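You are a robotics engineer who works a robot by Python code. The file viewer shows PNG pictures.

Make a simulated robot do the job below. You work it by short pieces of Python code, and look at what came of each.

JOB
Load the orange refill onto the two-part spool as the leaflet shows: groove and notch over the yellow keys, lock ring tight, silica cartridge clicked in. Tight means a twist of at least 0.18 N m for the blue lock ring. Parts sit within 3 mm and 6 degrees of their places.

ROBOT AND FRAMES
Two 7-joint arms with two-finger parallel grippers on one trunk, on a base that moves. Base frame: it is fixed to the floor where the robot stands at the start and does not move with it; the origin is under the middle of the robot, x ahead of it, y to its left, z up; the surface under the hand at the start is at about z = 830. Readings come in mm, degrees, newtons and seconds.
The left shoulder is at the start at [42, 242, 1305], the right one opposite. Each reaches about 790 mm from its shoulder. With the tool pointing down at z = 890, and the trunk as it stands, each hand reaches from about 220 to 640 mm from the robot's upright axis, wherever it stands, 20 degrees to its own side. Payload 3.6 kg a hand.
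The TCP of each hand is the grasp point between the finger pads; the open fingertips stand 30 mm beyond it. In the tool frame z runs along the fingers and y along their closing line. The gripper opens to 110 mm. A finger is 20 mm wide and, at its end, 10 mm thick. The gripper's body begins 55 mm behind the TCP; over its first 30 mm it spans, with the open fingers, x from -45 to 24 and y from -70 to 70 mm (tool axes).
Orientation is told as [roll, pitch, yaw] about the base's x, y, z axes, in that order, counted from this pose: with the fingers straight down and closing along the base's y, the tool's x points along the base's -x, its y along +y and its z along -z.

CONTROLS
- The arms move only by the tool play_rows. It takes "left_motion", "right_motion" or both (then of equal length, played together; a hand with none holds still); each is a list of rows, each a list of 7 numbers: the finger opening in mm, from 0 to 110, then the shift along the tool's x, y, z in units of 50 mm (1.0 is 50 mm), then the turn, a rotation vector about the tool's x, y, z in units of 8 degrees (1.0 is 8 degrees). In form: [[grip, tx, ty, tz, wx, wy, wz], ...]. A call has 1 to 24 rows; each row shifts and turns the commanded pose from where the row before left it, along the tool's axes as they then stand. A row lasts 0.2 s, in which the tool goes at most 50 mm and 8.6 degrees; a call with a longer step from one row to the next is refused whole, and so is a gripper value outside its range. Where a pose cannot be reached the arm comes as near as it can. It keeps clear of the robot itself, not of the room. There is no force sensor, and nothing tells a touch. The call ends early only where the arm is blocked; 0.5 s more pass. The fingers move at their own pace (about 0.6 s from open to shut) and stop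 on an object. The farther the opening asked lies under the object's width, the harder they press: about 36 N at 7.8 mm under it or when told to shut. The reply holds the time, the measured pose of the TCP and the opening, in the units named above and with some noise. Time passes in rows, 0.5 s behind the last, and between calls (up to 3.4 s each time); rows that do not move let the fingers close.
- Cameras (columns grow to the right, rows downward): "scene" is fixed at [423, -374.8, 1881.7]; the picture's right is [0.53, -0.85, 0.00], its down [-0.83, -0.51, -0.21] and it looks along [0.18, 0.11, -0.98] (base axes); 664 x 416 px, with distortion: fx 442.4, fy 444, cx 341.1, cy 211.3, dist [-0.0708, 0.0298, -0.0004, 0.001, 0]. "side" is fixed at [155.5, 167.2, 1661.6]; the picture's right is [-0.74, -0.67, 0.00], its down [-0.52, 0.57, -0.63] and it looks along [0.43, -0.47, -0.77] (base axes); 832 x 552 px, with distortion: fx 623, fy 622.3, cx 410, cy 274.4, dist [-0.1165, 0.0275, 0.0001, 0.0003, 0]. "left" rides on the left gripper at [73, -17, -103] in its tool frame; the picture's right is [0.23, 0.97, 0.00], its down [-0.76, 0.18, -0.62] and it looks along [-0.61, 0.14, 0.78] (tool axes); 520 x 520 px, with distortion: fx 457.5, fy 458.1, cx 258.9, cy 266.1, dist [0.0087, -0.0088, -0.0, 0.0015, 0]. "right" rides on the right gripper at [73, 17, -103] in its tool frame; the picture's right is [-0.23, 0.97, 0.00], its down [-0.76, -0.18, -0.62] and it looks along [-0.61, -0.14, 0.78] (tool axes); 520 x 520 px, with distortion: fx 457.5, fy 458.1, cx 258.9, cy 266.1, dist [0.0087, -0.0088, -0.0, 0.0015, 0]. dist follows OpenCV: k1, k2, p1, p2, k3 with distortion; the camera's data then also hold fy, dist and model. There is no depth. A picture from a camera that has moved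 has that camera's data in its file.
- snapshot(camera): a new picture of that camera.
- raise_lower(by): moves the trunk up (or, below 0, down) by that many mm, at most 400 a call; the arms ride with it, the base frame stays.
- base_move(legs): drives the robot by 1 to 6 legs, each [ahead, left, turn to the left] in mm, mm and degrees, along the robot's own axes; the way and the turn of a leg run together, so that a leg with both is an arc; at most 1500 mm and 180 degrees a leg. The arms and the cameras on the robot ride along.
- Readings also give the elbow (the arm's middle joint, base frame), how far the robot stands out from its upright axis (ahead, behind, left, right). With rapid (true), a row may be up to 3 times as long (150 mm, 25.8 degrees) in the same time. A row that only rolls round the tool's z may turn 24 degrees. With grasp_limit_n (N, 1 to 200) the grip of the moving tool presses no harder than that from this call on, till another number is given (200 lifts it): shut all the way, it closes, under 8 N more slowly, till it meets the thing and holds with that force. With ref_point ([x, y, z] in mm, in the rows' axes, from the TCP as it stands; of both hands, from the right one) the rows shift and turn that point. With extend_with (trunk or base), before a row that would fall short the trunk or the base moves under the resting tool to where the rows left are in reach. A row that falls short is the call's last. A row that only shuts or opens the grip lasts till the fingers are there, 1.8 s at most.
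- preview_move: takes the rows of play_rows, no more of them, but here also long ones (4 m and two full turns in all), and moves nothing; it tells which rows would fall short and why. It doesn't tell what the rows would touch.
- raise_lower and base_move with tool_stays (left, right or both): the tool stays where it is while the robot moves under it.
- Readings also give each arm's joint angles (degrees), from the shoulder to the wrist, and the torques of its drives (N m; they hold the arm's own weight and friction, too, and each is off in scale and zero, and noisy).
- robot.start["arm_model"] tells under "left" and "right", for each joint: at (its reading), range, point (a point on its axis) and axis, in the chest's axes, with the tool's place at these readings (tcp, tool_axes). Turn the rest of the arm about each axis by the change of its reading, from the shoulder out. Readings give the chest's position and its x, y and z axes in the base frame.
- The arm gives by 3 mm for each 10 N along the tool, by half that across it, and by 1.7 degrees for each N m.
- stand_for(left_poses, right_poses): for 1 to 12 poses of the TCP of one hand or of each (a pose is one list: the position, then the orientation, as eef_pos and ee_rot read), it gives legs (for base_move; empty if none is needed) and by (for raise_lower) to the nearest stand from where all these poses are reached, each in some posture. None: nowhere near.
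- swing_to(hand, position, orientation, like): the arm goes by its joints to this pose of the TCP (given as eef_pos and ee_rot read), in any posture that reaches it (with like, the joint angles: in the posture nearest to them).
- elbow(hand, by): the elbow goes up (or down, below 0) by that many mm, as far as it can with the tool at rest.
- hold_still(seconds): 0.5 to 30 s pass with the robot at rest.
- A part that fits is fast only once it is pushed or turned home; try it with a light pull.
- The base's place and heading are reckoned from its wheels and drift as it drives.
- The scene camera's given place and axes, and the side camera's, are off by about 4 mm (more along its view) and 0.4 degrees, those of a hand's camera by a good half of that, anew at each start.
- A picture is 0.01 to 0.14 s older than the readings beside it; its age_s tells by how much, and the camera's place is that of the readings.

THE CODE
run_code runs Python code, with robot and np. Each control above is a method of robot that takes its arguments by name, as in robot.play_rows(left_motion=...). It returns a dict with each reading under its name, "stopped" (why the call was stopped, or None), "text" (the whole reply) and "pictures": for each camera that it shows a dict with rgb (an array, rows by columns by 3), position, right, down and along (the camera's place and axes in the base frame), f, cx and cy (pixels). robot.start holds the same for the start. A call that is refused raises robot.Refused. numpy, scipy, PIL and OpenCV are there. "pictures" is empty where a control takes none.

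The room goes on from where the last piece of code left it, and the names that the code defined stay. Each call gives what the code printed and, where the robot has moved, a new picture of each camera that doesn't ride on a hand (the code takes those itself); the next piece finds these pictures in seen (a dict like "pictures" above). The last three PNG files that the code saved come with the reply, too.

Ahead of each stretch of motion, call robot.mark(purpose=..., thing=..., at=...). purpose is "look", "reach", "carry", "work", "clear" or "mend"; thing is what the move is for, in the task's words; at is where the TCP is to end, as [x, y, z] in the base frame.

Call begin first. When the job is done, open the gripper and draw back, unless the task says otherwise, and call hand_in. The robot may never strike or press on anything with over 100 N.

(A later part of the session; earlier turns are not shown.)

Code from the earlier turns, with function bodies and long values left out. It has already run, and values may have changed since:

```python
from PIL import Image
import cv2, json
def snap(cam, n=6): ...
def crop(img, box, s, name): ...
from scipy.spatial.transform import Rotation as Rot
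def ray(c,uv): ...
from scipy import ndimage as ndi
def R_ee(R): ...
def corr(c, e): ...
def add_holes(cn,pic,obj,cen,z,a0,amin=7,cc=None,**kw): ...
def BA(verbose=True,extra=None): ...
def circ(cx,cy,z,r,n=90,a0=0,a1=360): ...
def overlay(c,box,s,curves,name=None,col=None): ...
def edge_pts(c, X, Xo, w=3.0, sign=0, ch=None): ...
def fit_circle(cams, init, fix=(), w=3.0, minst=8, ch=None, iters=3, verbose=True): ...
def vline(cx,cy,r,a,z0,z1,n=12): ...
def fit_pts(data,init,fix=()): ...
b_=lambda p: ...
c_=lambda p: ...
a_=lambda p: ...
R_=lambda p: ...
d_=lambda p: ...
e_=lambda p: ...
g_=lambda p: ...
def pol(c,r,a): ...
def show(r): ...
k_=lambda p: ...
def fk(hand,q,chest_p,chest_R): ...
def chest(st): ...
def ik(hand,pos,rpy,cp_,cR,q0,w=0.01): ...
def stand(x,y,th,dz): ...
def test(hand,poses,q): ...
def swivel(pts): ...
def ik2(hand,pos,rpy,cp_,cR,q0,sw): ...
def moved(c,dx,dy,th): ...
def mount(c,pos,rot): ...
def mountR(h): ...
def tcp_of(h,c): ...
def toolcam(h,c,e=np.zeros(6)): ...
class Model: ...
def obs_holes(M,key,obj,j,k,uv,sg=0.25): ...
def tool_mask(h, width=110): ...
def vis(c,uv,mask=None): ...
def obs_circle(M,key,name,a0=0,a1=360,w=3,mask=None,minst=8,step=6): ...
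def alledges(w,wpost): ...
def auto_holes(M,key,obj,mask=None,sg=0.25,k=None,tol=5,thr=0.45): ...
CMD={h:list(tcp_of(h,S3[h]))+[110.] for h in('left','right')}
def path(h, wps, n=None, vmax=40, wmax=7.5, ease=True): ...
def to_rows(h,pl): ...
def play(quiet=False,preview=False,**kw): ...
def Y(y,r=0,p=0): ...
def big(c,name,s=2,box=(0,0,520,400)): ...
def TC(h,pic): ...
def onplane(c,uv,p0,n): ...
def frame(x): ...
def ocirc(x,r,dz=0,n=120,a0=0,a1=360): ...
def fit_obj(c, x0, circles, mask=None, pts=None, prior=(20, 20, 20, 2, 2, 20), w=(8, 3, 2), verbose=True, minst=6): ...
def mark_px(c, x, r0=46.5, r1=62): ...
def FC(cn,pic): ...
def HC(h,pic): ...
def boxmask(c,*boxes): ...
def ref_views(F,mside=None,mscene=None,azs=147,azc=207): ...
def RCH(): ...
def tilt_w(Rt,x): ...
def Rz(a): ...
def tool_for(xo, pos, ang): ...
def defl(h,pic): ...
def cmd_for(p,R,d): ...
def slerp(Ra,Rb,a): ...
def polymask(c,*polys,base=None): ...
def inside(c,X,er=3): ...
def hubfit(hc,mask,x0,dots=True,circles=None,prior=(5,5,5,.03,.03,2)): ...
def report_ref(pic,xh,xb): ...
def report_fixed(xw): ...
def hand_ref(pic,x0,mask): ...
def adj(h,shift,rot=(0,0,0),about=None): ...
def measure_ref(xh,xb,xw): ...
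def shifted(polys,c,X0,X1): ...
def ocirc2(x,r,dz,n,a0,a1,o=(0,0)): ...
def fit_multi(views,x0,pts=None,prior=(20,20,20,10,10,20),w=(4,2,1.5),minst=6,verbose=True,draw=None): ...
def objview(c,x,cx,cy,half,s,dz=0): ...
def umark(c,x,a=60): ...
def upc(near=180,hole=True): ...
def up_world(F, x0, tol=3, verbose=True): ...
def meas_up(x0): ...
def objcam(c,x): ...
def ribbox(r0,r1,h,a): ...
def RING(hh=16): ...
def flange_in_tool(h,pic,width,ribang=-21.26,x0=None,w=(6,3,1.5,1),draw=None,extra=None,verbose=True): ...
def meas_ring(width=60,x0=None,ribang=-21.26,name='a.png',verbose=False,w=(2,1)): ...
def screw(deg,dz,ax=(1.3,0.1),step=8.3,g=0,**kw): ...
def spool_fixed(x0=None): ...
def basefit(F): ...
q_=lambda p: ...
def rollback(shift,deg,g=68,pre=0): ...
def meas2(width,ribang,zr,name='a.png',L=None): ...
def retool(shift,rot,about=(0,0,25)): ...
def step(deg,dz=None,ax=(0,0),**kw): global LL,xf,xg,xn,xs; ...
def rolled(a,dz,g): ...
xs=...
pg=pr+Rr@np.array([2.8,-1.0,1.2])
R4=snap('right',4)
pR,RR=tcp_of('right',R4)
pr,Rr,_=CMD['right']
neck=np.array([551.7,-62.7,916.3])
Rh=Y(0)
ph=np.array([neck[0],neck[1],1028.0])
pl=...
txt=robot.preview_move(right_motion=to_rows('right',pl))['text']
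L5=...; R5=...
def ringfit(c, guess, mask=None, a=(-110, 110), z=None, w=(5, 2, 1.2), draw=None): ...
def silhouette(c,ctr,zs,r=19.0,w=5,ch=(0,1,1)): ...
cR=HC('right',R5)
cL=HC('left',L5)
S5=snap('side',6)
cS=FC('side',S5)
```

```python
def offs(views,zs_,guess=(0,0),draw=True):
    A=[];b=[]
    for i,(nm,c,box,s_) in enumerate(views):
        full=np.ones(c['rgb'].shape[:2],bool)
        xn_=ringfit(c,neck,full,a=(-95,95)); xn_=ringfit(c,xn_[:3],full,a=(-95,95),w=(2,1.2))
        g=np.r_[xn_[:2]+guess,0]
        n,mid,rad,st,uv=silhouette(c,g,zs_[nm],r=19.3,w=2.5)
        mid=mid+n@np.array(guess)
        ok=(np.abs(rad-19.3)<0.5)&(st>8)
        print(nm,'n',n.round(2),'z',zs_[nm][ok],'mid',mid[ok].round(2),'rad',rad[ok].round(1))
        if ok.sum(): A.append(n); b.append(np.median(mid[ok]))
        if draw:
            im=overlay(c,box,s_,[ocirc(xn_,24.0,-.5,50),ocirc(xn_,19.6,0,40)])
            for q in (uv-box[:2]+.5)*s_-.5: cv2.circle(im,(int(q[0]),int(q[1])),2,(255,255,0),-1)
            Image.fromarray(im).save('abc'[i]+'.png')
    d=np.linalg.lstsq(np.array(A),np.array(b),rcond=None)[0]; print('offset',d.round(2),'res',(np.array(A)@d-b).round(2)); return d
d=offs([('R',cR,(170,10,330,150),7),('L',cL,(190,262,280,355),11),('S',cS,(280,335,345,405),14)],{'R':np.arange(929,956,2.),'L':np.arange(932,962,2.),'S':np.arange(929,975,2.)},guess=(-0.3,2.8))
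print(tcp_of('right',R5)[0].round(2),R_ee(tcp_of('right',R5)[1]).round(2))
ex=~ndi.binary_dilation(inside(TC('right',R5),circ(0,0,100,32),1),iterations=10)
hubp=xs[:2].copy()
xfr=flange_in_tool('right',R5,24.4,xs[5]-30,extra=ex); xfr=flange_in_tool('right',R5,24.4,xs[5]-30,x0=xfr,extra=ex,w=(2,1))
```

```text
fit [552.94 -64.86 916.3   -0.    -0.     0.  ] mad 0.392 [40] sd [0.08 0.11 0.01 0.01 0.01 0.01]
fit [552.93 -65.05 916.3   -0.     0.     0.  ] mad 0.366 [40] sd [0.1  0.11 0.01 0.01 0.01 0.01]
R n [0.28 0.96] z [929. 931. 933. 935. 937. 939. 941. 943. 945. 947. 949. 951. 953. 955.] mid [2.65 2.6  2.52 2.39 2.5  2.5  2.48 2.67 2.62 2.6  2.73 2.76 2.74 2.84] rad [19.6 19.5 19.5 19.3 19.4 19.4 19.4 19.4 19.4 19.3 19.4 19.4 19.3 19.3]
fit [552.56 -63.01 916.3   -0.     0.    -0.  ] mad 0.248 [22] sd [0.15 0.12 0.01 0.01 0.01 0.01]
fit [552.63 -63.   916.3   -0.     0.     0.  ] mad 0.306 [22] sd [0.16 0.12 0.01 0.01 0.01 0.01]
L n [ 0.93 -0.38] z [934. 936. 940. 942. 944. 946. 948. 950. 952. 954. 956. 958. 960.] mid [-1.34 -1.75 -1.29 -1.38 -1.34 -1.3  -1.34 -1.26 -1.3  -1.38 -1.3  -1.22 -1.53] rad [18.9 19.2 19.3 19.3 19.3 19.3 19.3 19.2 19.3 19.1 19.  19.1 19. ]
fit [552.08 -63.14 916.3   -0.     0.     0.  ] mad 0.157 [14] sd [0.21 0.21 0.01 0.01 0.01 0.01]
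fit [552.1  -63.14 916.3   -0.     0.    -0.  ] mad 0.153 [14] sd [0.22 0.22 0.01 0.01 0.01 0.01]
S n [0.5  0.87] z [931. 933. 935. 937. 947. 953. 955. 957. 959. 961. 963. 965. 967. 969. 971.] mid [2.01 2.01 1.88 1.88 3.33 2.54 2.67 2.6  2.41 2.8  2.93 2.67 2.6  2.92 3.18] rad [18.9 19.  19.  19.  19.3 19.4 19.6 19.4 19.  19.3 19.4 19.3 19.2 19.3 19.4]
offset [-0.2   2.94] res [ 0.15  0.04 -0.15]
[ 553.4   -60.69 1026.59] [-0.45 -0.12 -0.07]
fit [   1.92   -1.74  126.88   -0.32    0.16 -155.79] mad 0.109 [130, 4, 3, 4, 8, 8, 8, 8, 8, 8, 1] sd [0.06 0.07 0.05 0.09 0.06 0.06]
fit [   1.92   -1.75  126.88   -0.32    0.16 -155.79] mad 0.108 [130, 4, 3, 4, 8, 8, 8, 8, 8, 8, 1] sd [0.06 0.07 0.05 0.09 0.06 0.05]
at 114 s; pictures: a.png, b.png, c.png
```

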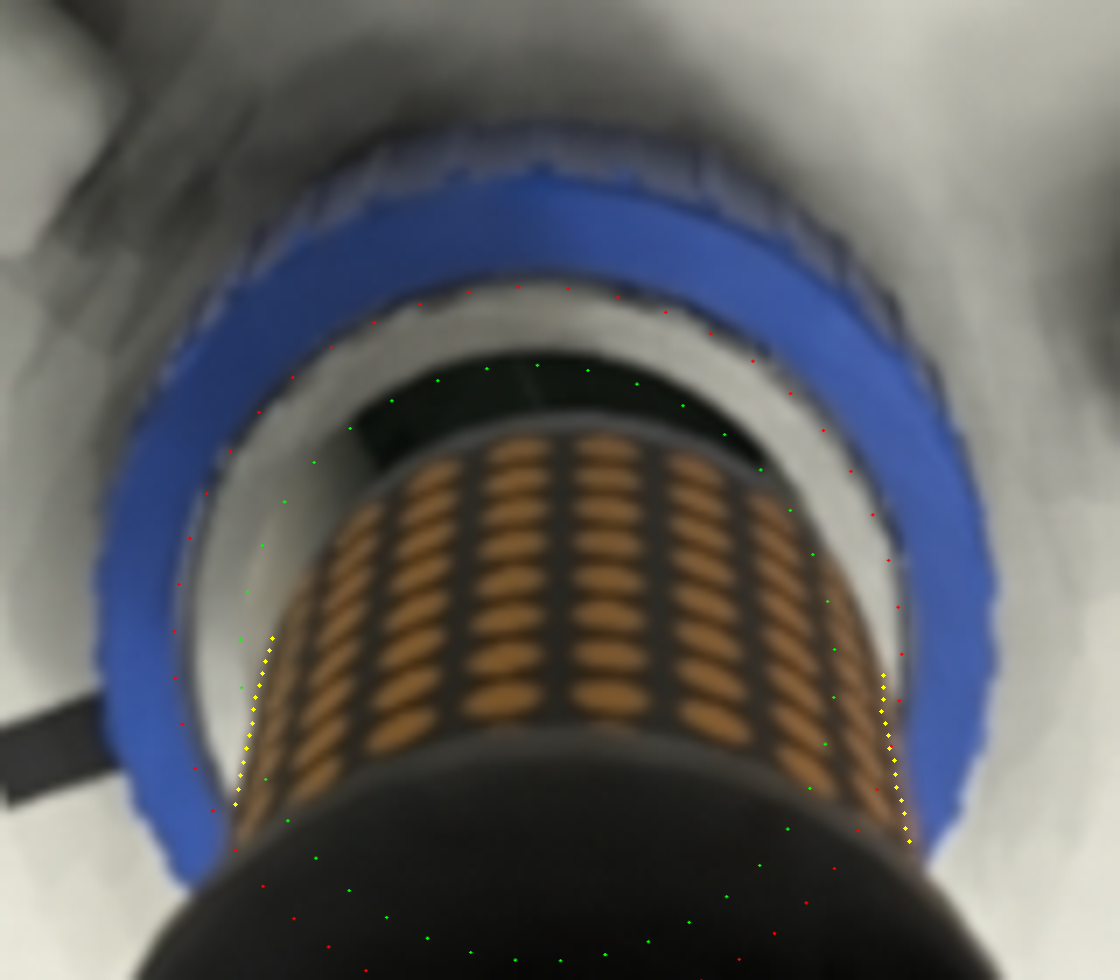

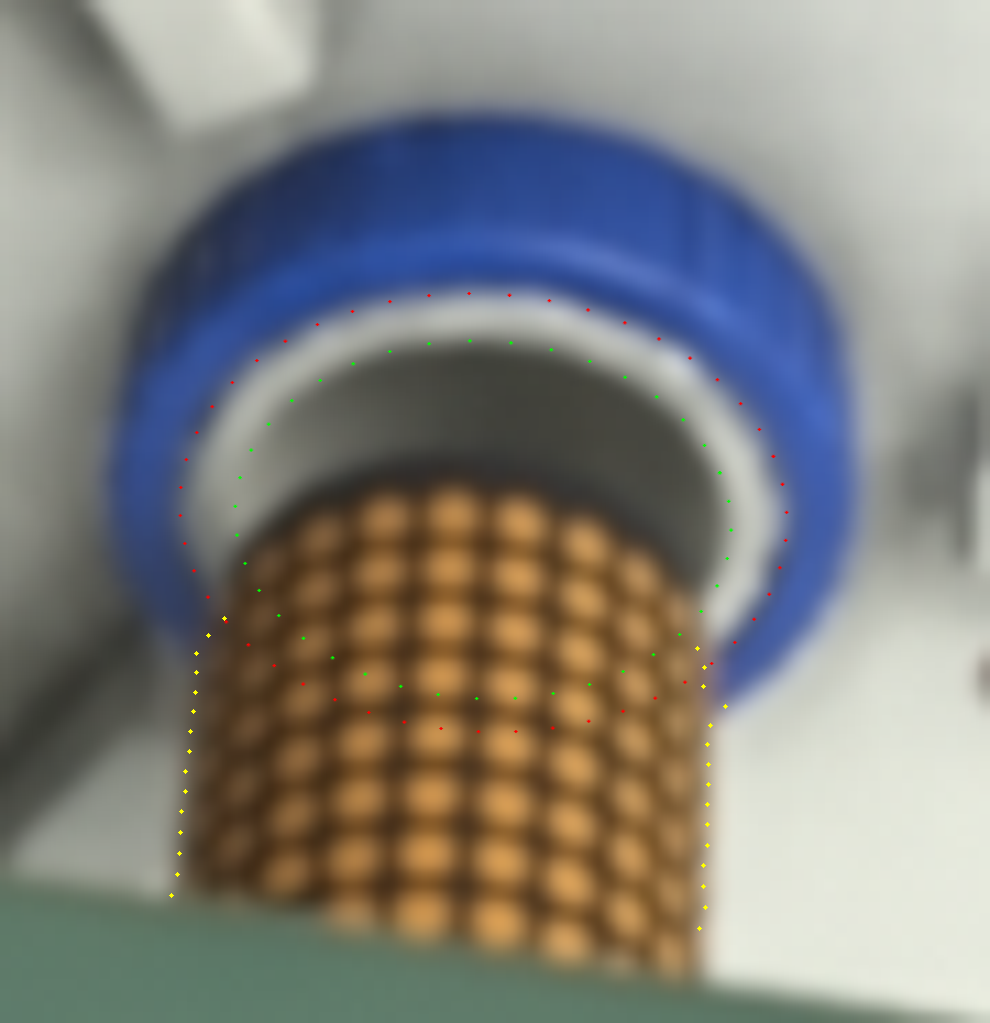

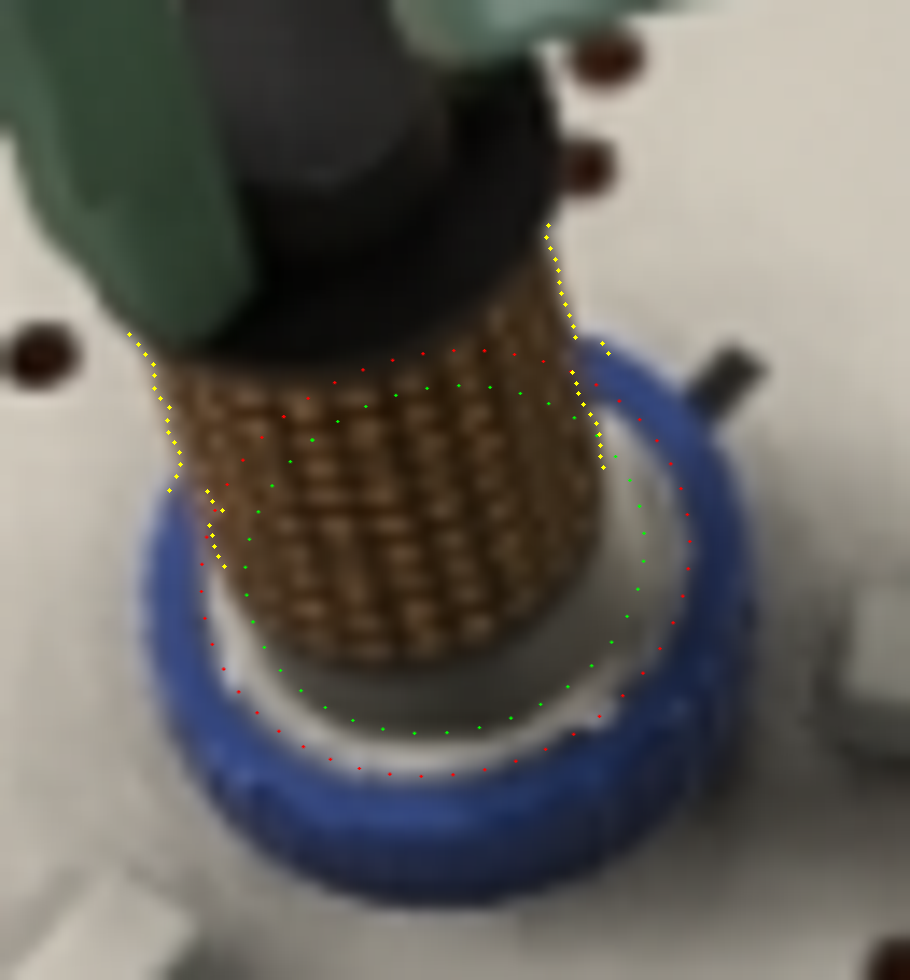

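```python
pr,Rr,_=CMD['right']; foot=pr+Rr@np.array([0,0,99.])
Q=Rot.from_rotvec(np.radians([0.45,0,0])).as_matrix()
p1=foot+np.array([0.45,-2.35,-8.0])+Q@(pr-foot); R1_=Q@Rr
r=play(right=[(pr+(p1-pr)*[.7,.7,.4],R1_,0),(pr+(p1-pr)*[1,1,.85],R1_,0),(p1,R1_,0)])
R6=snap('right',4); L6=snap('left',4); S6=snap('side',6)
cR=HC('right',R6); cL=HC('left',L6); cS=FC('side',S6)
d=offs([('R',cR,(170,10,330,150),7),('L',cL,(190,262,280,355),11),('S',cS,(280,335,345,405),14)],{'R':np.arange(921,948,2.),'L':np.arange(932,962,2.),'S':np.arange(923,968,2.)},guess=(0,0.3))
print(tcp_of('right',R6)[0].round(2),R_ee(tcp_of('right',R6)[1]).round(2))
xfr=flange_in_tool('right',R6,24.4,xs[5]-30,extra=ex,verbose=False); xfr=flange_in_tool('right',R6,24.4,xs[5]-30,x0=xfr,extra=ex,w=(2,1))
```

```text
right cmd [ 552.2  -65.8 1020. ] [0.45 0.   0.  ] read [552.8, -64.2, 1017.8] [0.2, -0.2, 0.0] w 24.4 
   q [130.5, 11.5, -103.3, 112.0, 140.1, -87.6, 123.5] tau [11.78, 2.29, 5.83, -2.44, -0.05, 0.13, 0.01] elbow [566.1, -348.5, 1274.6]
t 114.5 chest [249.5, -93.0, 1134.1]
fit [551.75 -63.81 916.3   -0.     0.     0.  ] mad 0.236 [42] sd [0.07 0.07 0.01 0.01 0.01 0.01]
fit [551.77 -63.83 916.3   -0.     0.     0.  ] mad 0.31 [42] sd [0.08 0.07 0.01 0.01 0.01 0.01]
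R n [0.24 0.97] z [921. 923. 925. 927. 929. 931. 933. 935. 937. 939. 941. 943. 945. 947.] mid [0.4  0.49 0.49 0.44 0.38 0.48 0.35 0.42 0.37 0.35 0.39 0.43 0.31 0.21] rad [19.2 19.3 19.4 19.4 19.4 19.4 19.4 19.3 19.3 19.4 19.3 19.3 19.3 19.1]
fit [552.76 -62.79 916.3   -0.     0.     0.  ] mad 0.134 [22] sd [0.13 0.09 0.01 0.01 0.01 0.01]
fit [552.77 -62.79 916.3   -0.     0.    -0.  ] mad 0.149 [22] sd [0.13 0.09 0.01 0.01 0.01 0.01]
L n [ 0.93 -0.37] z [932. 934. 936. 938. 940. 942. 944. 946. 948. 950. 952. 954. 956. 958.] mid [0.43 1.02 0.26 0.47 0.43 0.38 0.42 0.46 0.42 0.54 0.49 0.45 0.49 0.41] rad [19.  19.6 19.3 19.1 19.3 19.1 19.2 19.2 19.  19.1 19.2 19.1 19.2 19.2]
fit [552.   -63.01 916.3    0.     0.    -0.  ] mad 0.157 [14] sd [0.22 0.2  0.01 0.01 0.01 0.01]
fit [552.08 -63.12 916.3    0.     0.    -0.  ] mad 0.176 [14] sd [0.22 0.21 0.01 0.01 0.01 0.01]
S n [0.5  0.86] z [923. 925. 927. 929. 931. 933. 949. 951. 953. 955. 957. 959. 961. 963. 965.] mid [0.53 0.53 0.39 0.39 0.46 0.53 0.46 0.52 0.46 0.59 0.72 0.58 0.39 0.45 0.52] rad [19.3 19.3 19.3 19.3 19.2 19.2 19.6 19.4 19.4 19.4 19.5 19.5 19.4 19.4 19.6]
offset [0.58 0.26] res [-0. -0.  0.]
[ 553.28  -63.62 1018.86] [ 0.43 -0.22 -0.08]
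fit [   2.94    0.48  119.37    0.39    0.27 -155.8 ] mad 0.101 [134, 3, 2, 8, 8, 8, 8, 8, 8] sd [0.06 0.08 0.05 0.09 0.07 0.06]
at 115 s; pictures: scene, side, a.png, b.png, c.png
```

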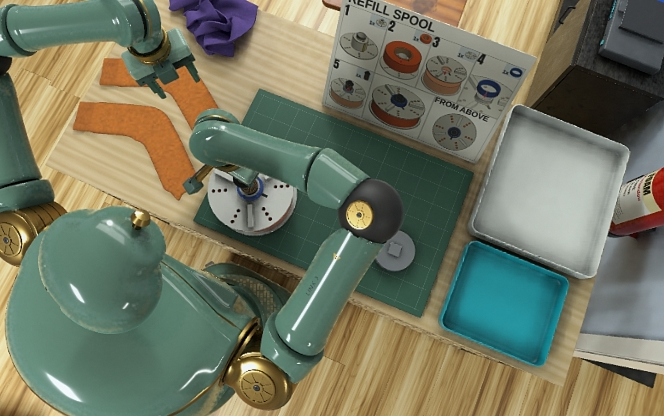

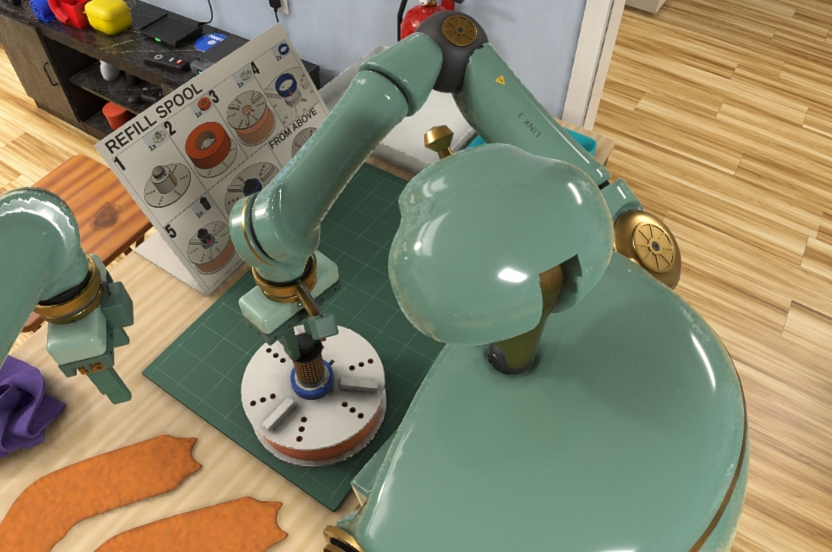

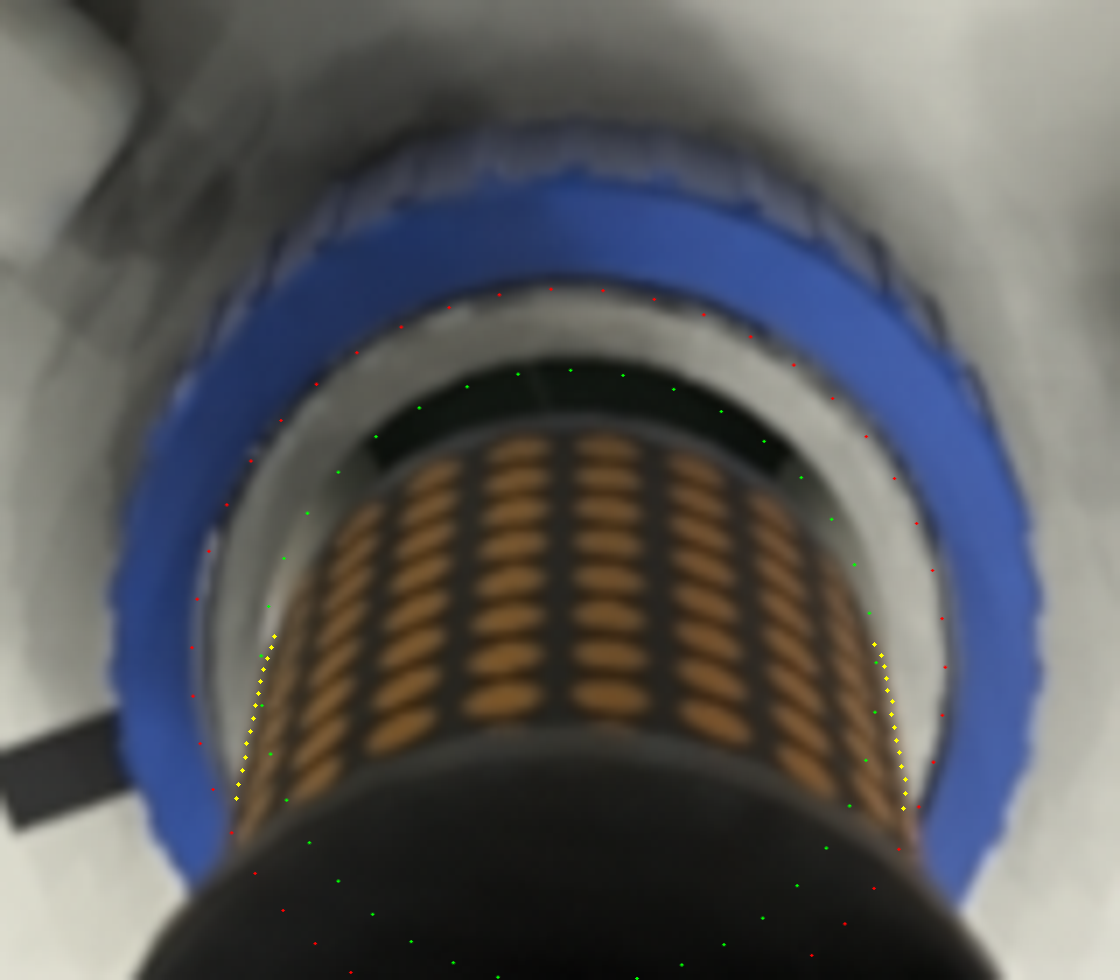

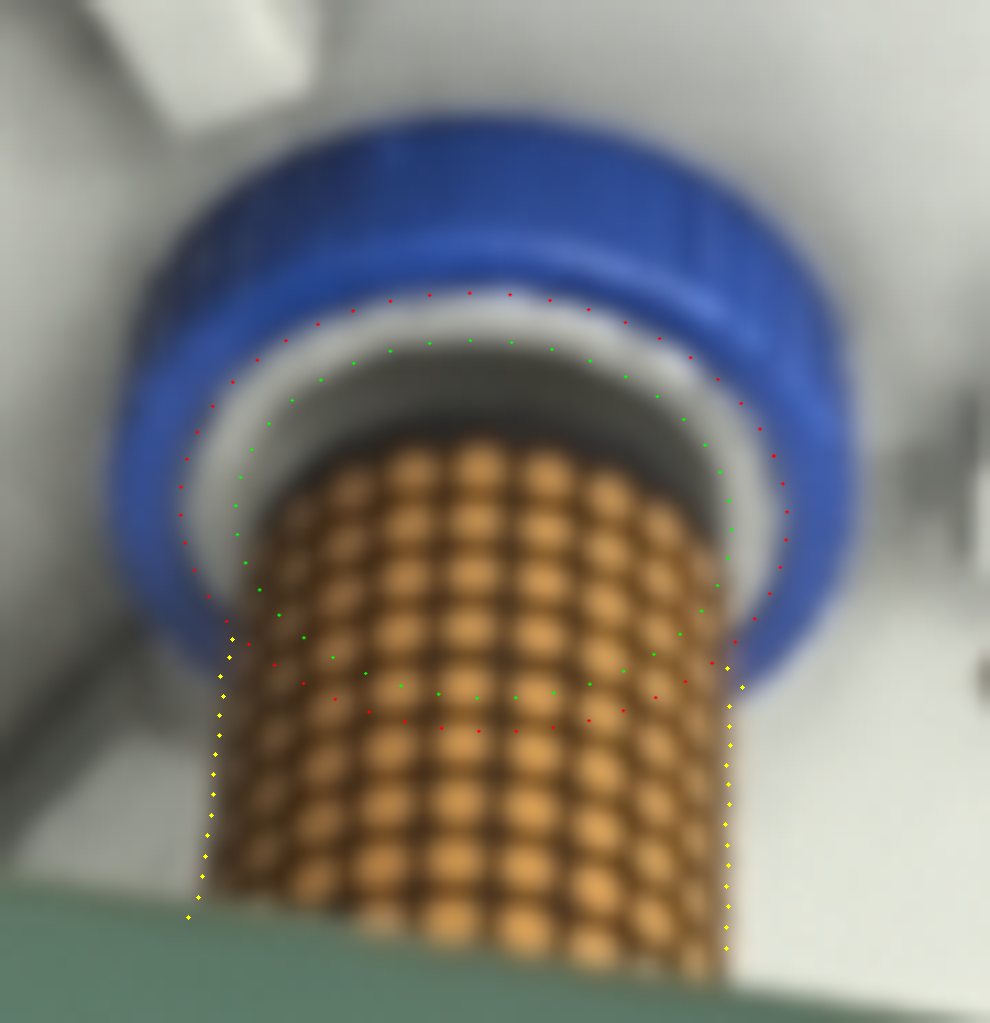

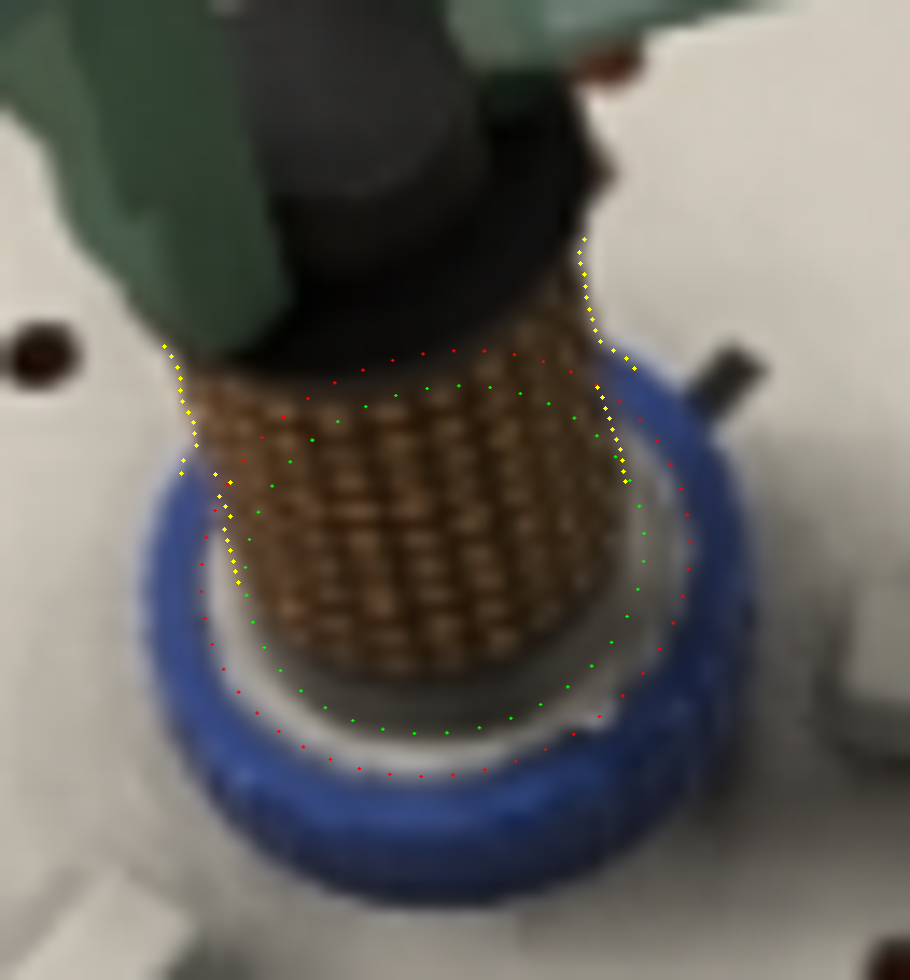

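```python
pr,Rr,_=CMD['right']
p1=pr+[-0.5,-0.1,-10]
r=play(right=[(pr+[-0.5,-0.1,-1.5],Rr,0),(pr+[-0.5,-0.1,-4],Rr,0),(pr+[-0.5,-0.1,-7],Rr,0),(p1,Rr,0)])
R7=snap('right',4); L7=snap('left',4); S7=snap('side',6)
cR=HC('right',R7); cL=HC('left',L7); cS=FC('side',S7)
d=offs([('R',cR,(170,10,330,150),7),('L',cL,(190,262,280,355),11),('S',cS,(280,335,345,405),14)],{'R':np.arange(919,938,2.),'L':np.arange(932,962,2.),'S':np.arange(923,958,2.)},guess=(0,0.0))
print(tcp_of('right',R7)[0].round(2),R_ee(tcp_of('right',R7)[1]).round(2))
xfr=flange_in_tool('right',R7,24.4,xs[5]-30,extra=ex,verbose=False); xfr=flange_in_tool('right',R7,24.4,xs[5]-30,x0=xfr,extra=ex,w=(2,1))
```

```text
right cmd [ 551.7  -65.9 1010. ] [0.45 0.   0.  ] read [553.1, -65.5, 1007.5] [0.7, -0.3, -0.1] w 24.4 
   q [129.4, 11.7, -103.9, 113.2, 137.7, -86.0, 124.0] tau [12.03, 2.02, 5.65, -1.89, 0.47, -0.35, -0.04] elbow [567.6, -349.8, 1268.7]
t 115.6 chest [249.8, -92.8, 1134.0]
fit [552.62 -63.91 916.3   -0.     0.     0.  ] mad 0.256 [44] sd [0.08 0.06 0.01 0.01 0.01 0.01]
fit [552.65 -63.89 916.3   -0.     0.    -0.  ] mad 0.225 [44] sd [0.08 0.06 0.01 0.01 0.01 0.01]
R n [0.22 0.97] z [919. 921. 923. 929. 931. 933. 935. 937.] mid [-0.26 -0.49 -0.4  -0.31 -0.38 -0.46 -0.42  0.22] rad [19.8 19.5 19.6 19.7 19.7 19.6 19.6 19. ]
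fit [552.7  -62.63 916.3   -0.     0.    -0.  ] mad 0.113 [22] sd [0.09 0.1  0.01 0.01 0.01 0.01]
fit [552.69 -62.63 916.3   -0.     0.    -0.  ] mad 0.122 [22] sd [0.1  0.1  0.01 0.01 0.01 0.01]
L n [ 0.93 -0.37] z [936. 938. 940. 942. 944. 946. 948. 950. 952. 954. 956. 958.] mid [ 0.   -0.17 -0.04 -0.21 -0.21 -0.08 -0.25 -0.24 -0.12 -0.36 -0.2  -0.2 ] rad [19.5 19.1 19.2 19.2 19.  19.2 19.1 19.  19.2 18.9 19.  19.3]
fit [552.15 -63.   916.3    0.     0.    -0.  ] mad 0.095 [14] sd [0.23 0.16 0.01 0.01 0.01 0.01]
fit [552.18 -63.   916.3    0.     0.    -0.  ] mad 0.095 [14] sd [0.23 0.16 0.01 0.01 0.01 0.01]
S n [0.5  0.86] z [923. 925. 927. 929. 933. 949. 951. 953.] mid [-0.88 -0.94 -0.74 -0.74 -1.21 -1.06 -1.12 -0.99] rad [19.5 19.3 19.2 19.4 19.3 19.4 19.4 19.6]
offset [-0.51 -0.54] res [-0.25 -0.07  0.25]
[ 553.01  -64.69 1008.42] [ 0.73 -0.25 -0.17]
fit [   1.68    0.98  109.19    0.75    0.24 -155.8 ] mad 0.121 [140, 8, 8, 8, 1, 8, 8, 8] sd [0.06 0.08 0.05 0.09 0.07 0.06]
at 116 s; pictures: scene, side, a.png, b.png, c.png
```

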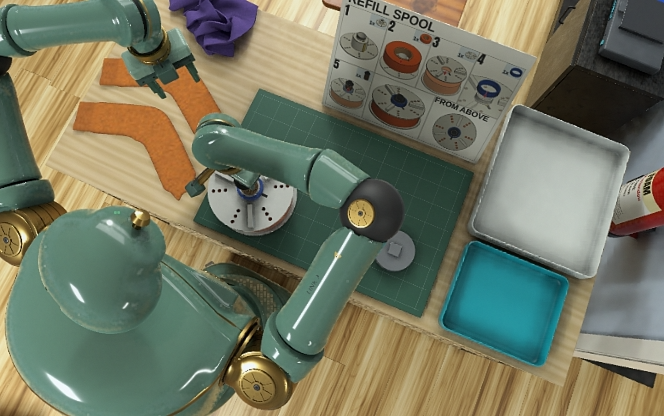

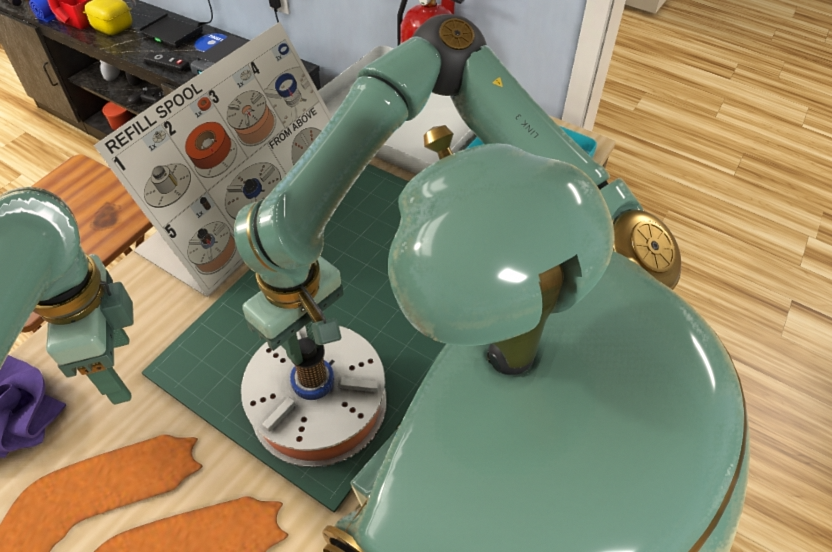

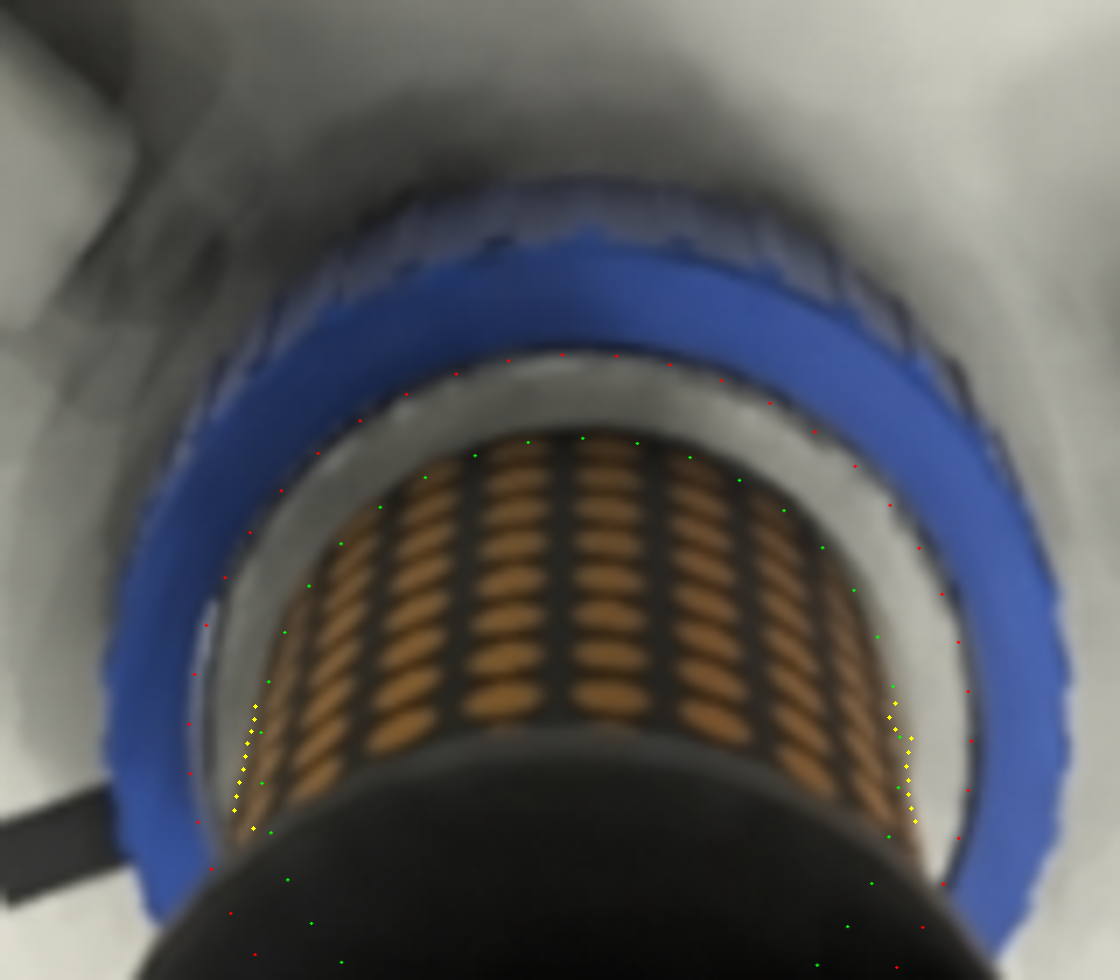

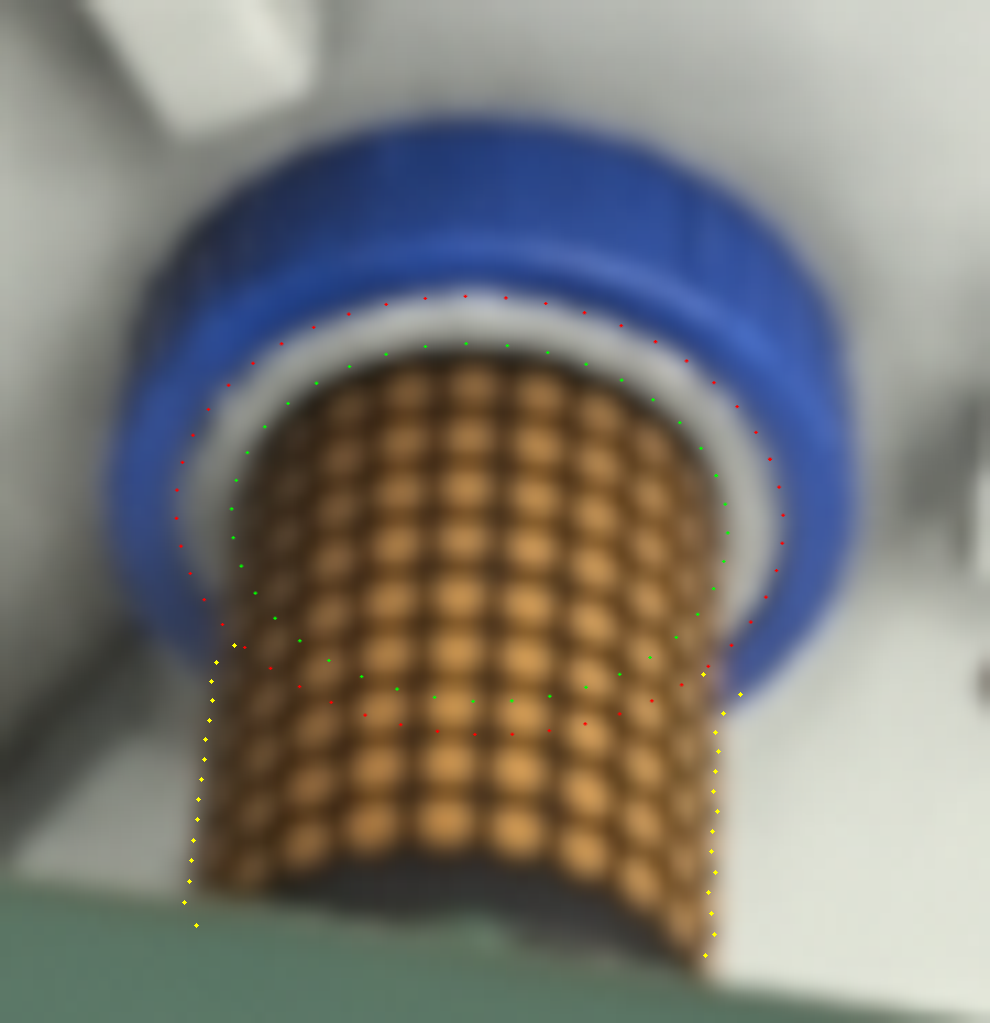

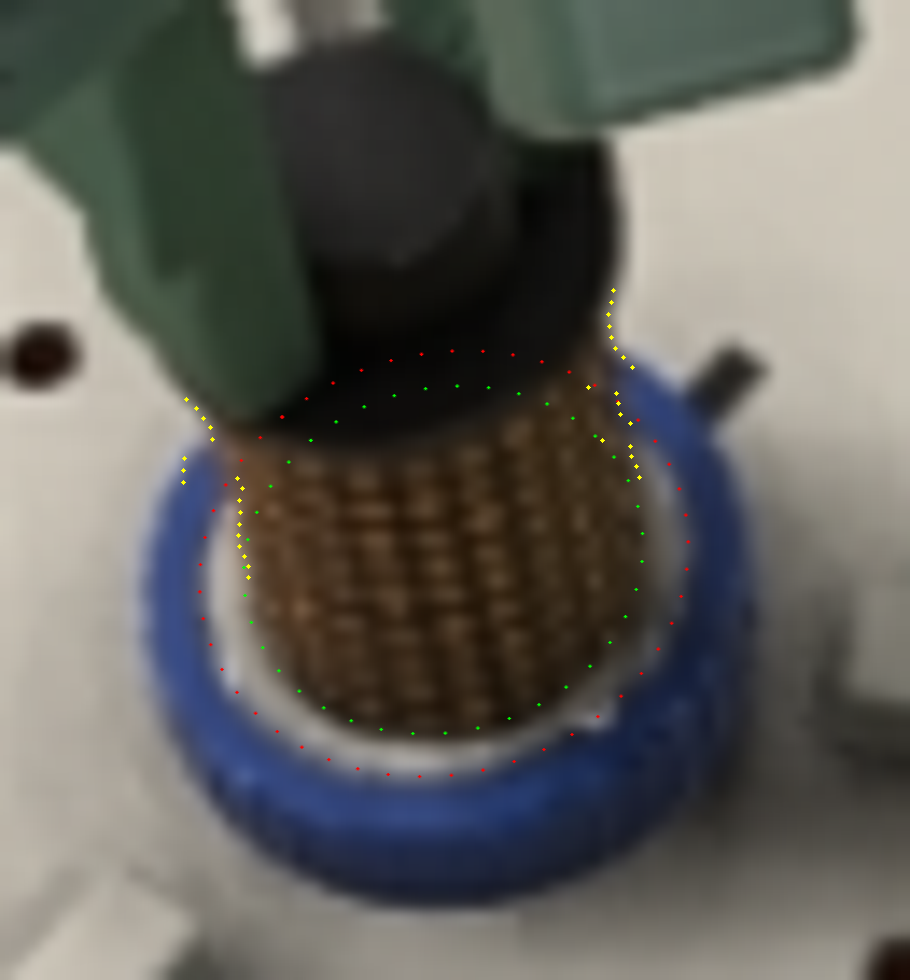

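```python
pr,Rr,_=CMD['right']
Rn=Y(0); Rn=Rot.from_rotvec(np.radians([0.1,0.15,0])).as_matrix()@Rn
p1=pr+[0.2,1.1,-47]
r=play(right=path('right',[(pr+[0.2,0.9,-10],Rn,0),(p1,Rn,0)],n=7))
def look(name=True):
    global Rk,Lk,Sk,xfr
    Rk=snap('right',4); Lk=snap('left',4); Sk=snap('side',6)
    p_,R_=tcp_of('right',Rk); c0=R_.T@(neck-p_)
    ex=~ndi.binary_dilation(inside(TC('right',Rk),circ(*c0,32),1),iterations=10)
    xfr=flange_in_tool('right',Rk,24.4,xs[5]-30,extra=ex,verbose=False); xfr=flange_in_tool('right',Rk,24.4,xs[5]-30,x0=xfr,extra=ex,w=(2,1))
    print('tcp',p_.round(2),R_ee(R_).round(2),'cmd z',CMD['right'][0][2].round(2),'cmd-flange dist',(CMD['right'][0][2]-xfr[2]).round(2))
    if name: crop(Rk['rgb'],(150,40,350,260),5,'a.png'); crop(Lk['rgb'],(190,255,280,345),11,'b.png'); crop(Sk['rgb'],(280,335,345,405),14,'c.png')
print('before: cmd-flange',1010-109.19)
look()
```

```text
right cmd [551.9 -64.8 963. ] [0.1  0.15 0.  ] read [553.3, -65.1, 963.8] [0.6, -0.4, -0.1] w 24.4 
   q [124.7, 10.4, -107.3, 114.2, 129.7, -81.9, 125.2] tau [9.99, 1.24, 3.03, -0.4, 0.58, -0.52, -0.11] elbow [581.1, -342.1, 1244.8]
t 117.4 chest [249.4, -92.5, 1134.1]
before: cmd-flange 900.81
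fit [   1.79    0.84   65.03    0.6     0.51 -155.81] mad 0.119 [103, 8, 8, 8, 6, 8, 8, 8] sd [0.05 0.06 0.06 0.05 0.05 0.04]
tcp [551.9  -64.94 964.85] [ 0.53 -0.47 -0.15] cmd z 963.0 cmd-flange dist 897.96
at 117 s; pictures: scene, side, a.png, b.png, c.png
```

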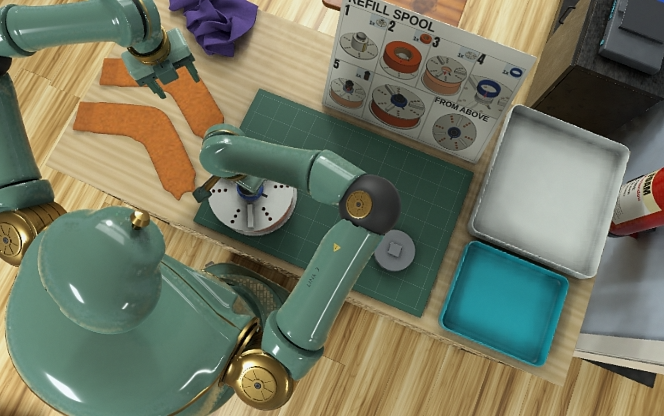

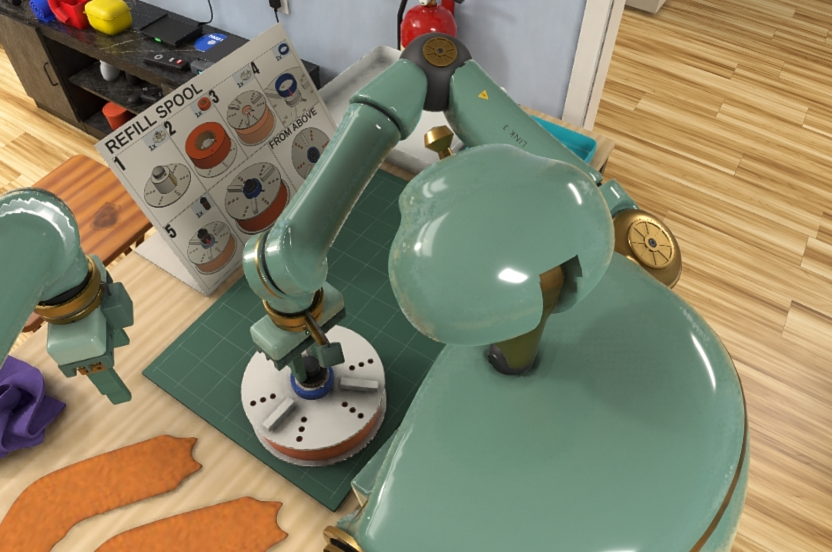

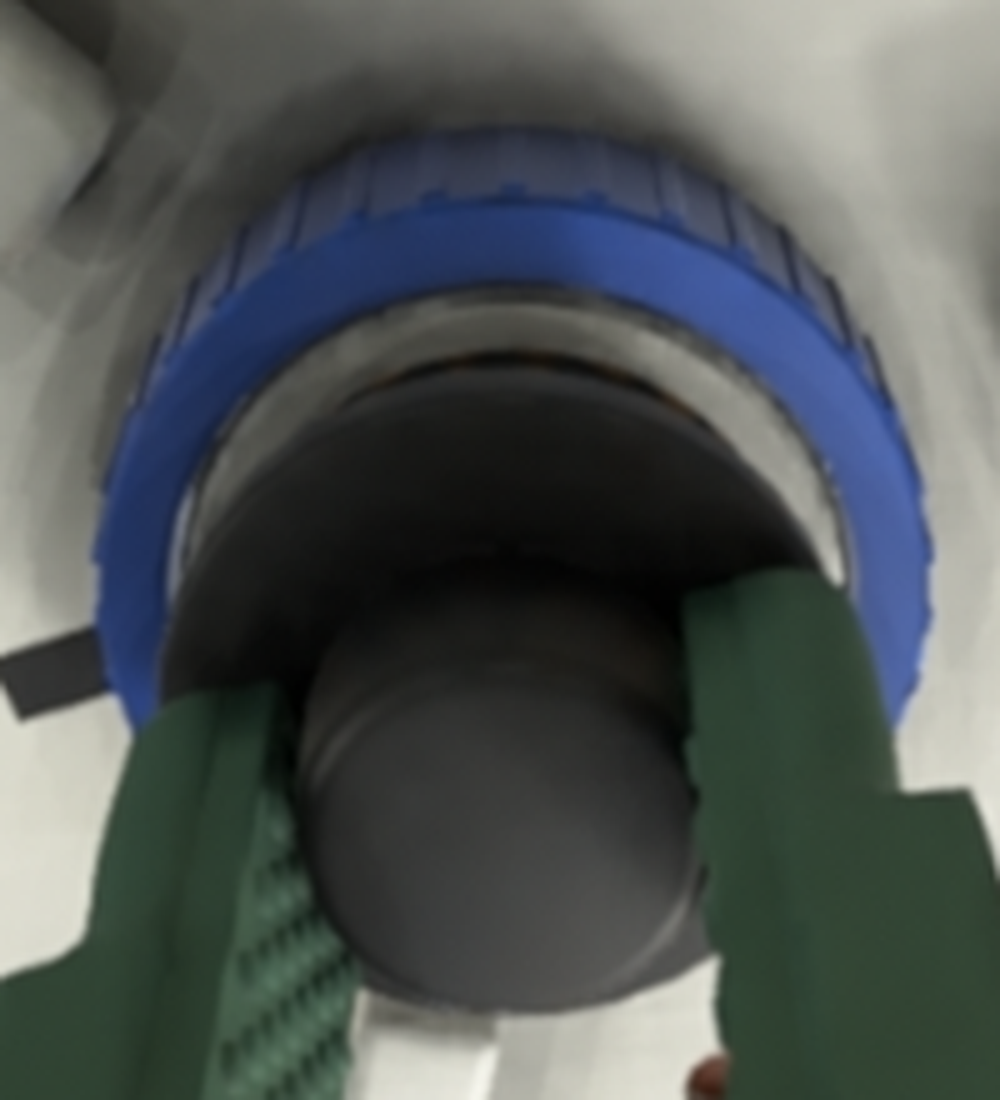

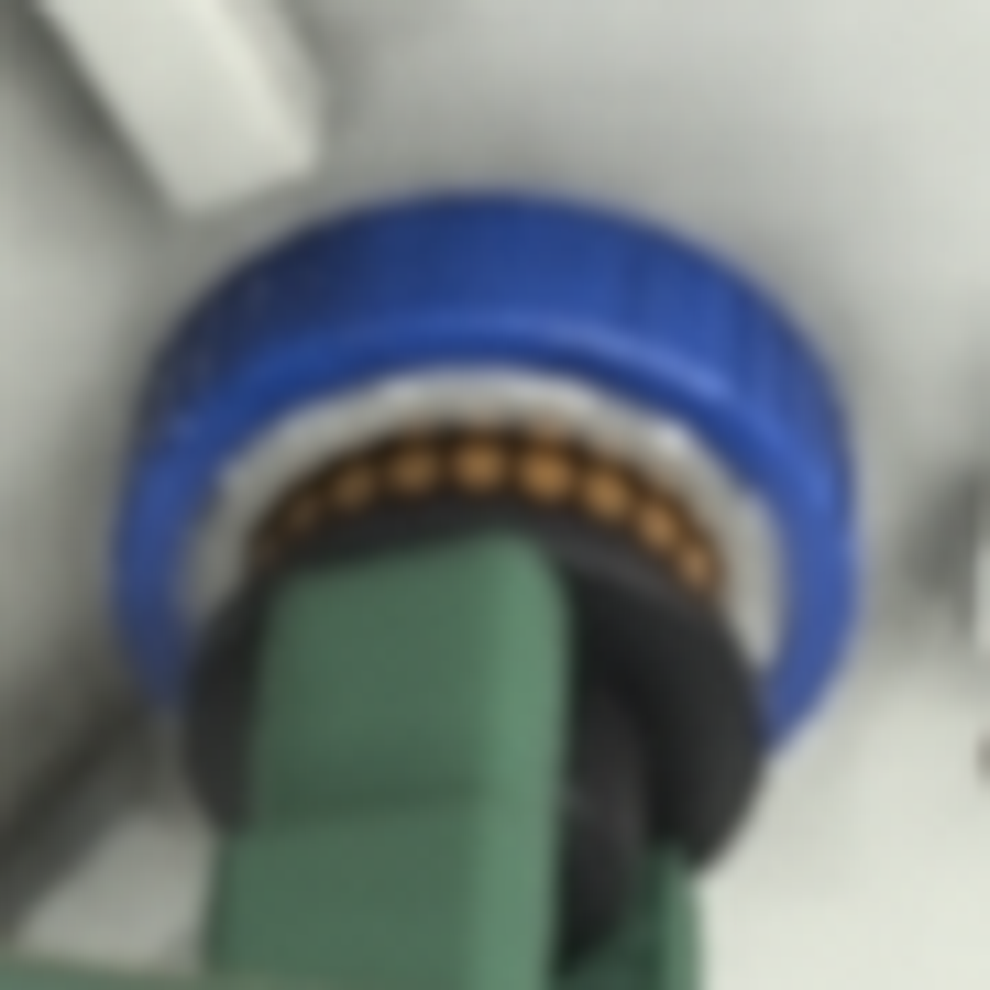

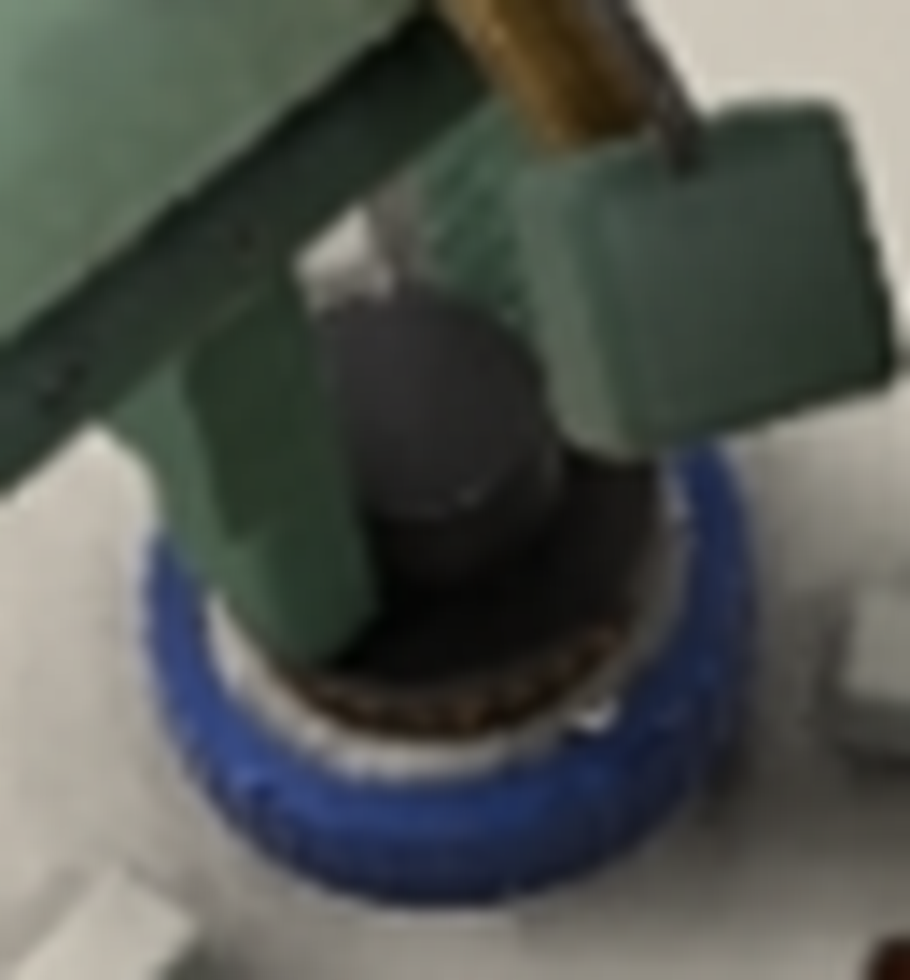

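```python
pr,Rr,_=CMD['right']
Rn=Rot.from_rotvec(np.radians([0.35,-0.1,0])).as_matrix()@Y(0)
p1=pr+[0.1,-0.2,-14]
robot.mark(purpose='work',thing='silica cartridge',at=[float(p1[0]),float(p1[1]),955.0])
r=play(right=[(pr+(p1-pr)*a,Rn,0) for a in(0.15,0.4,0.65,0.85,1.0)])
look()
```

```text
right cmd [552. -65. 949.] [ 0.35 -0.1  -0.  ] read [551.9, -64.5, 951.6] [0.3, -0.1, 0.0] w 24.4 
   q [123.3, 9.8, -108.3, 113.9, 127.9, -81.2, 125.3] tau [7.91, 0.15, 1.9, -0.27, 0.29, -0.28, 0.02] elbow [578.6, -335.9, 1238.6]
t 118.5 chest [248.9, -92.2, 1135.5]
fit [   1.89    0.78   52.66    0.33    0.54 -155.77] mad 0.096 [72, 9, 9, 6, 9, 9, 9, 9] sd [0.05 0.05 0.08 0.04 0.08 0.04]
tcp [553.65 -64.36 951.94] [ 0.26 -0.32 -0.1 ] cmd z 949.0 cmd-flange dist 896.33
at 119 s; pictures: scene, side, a.png, b.png, c.png
```

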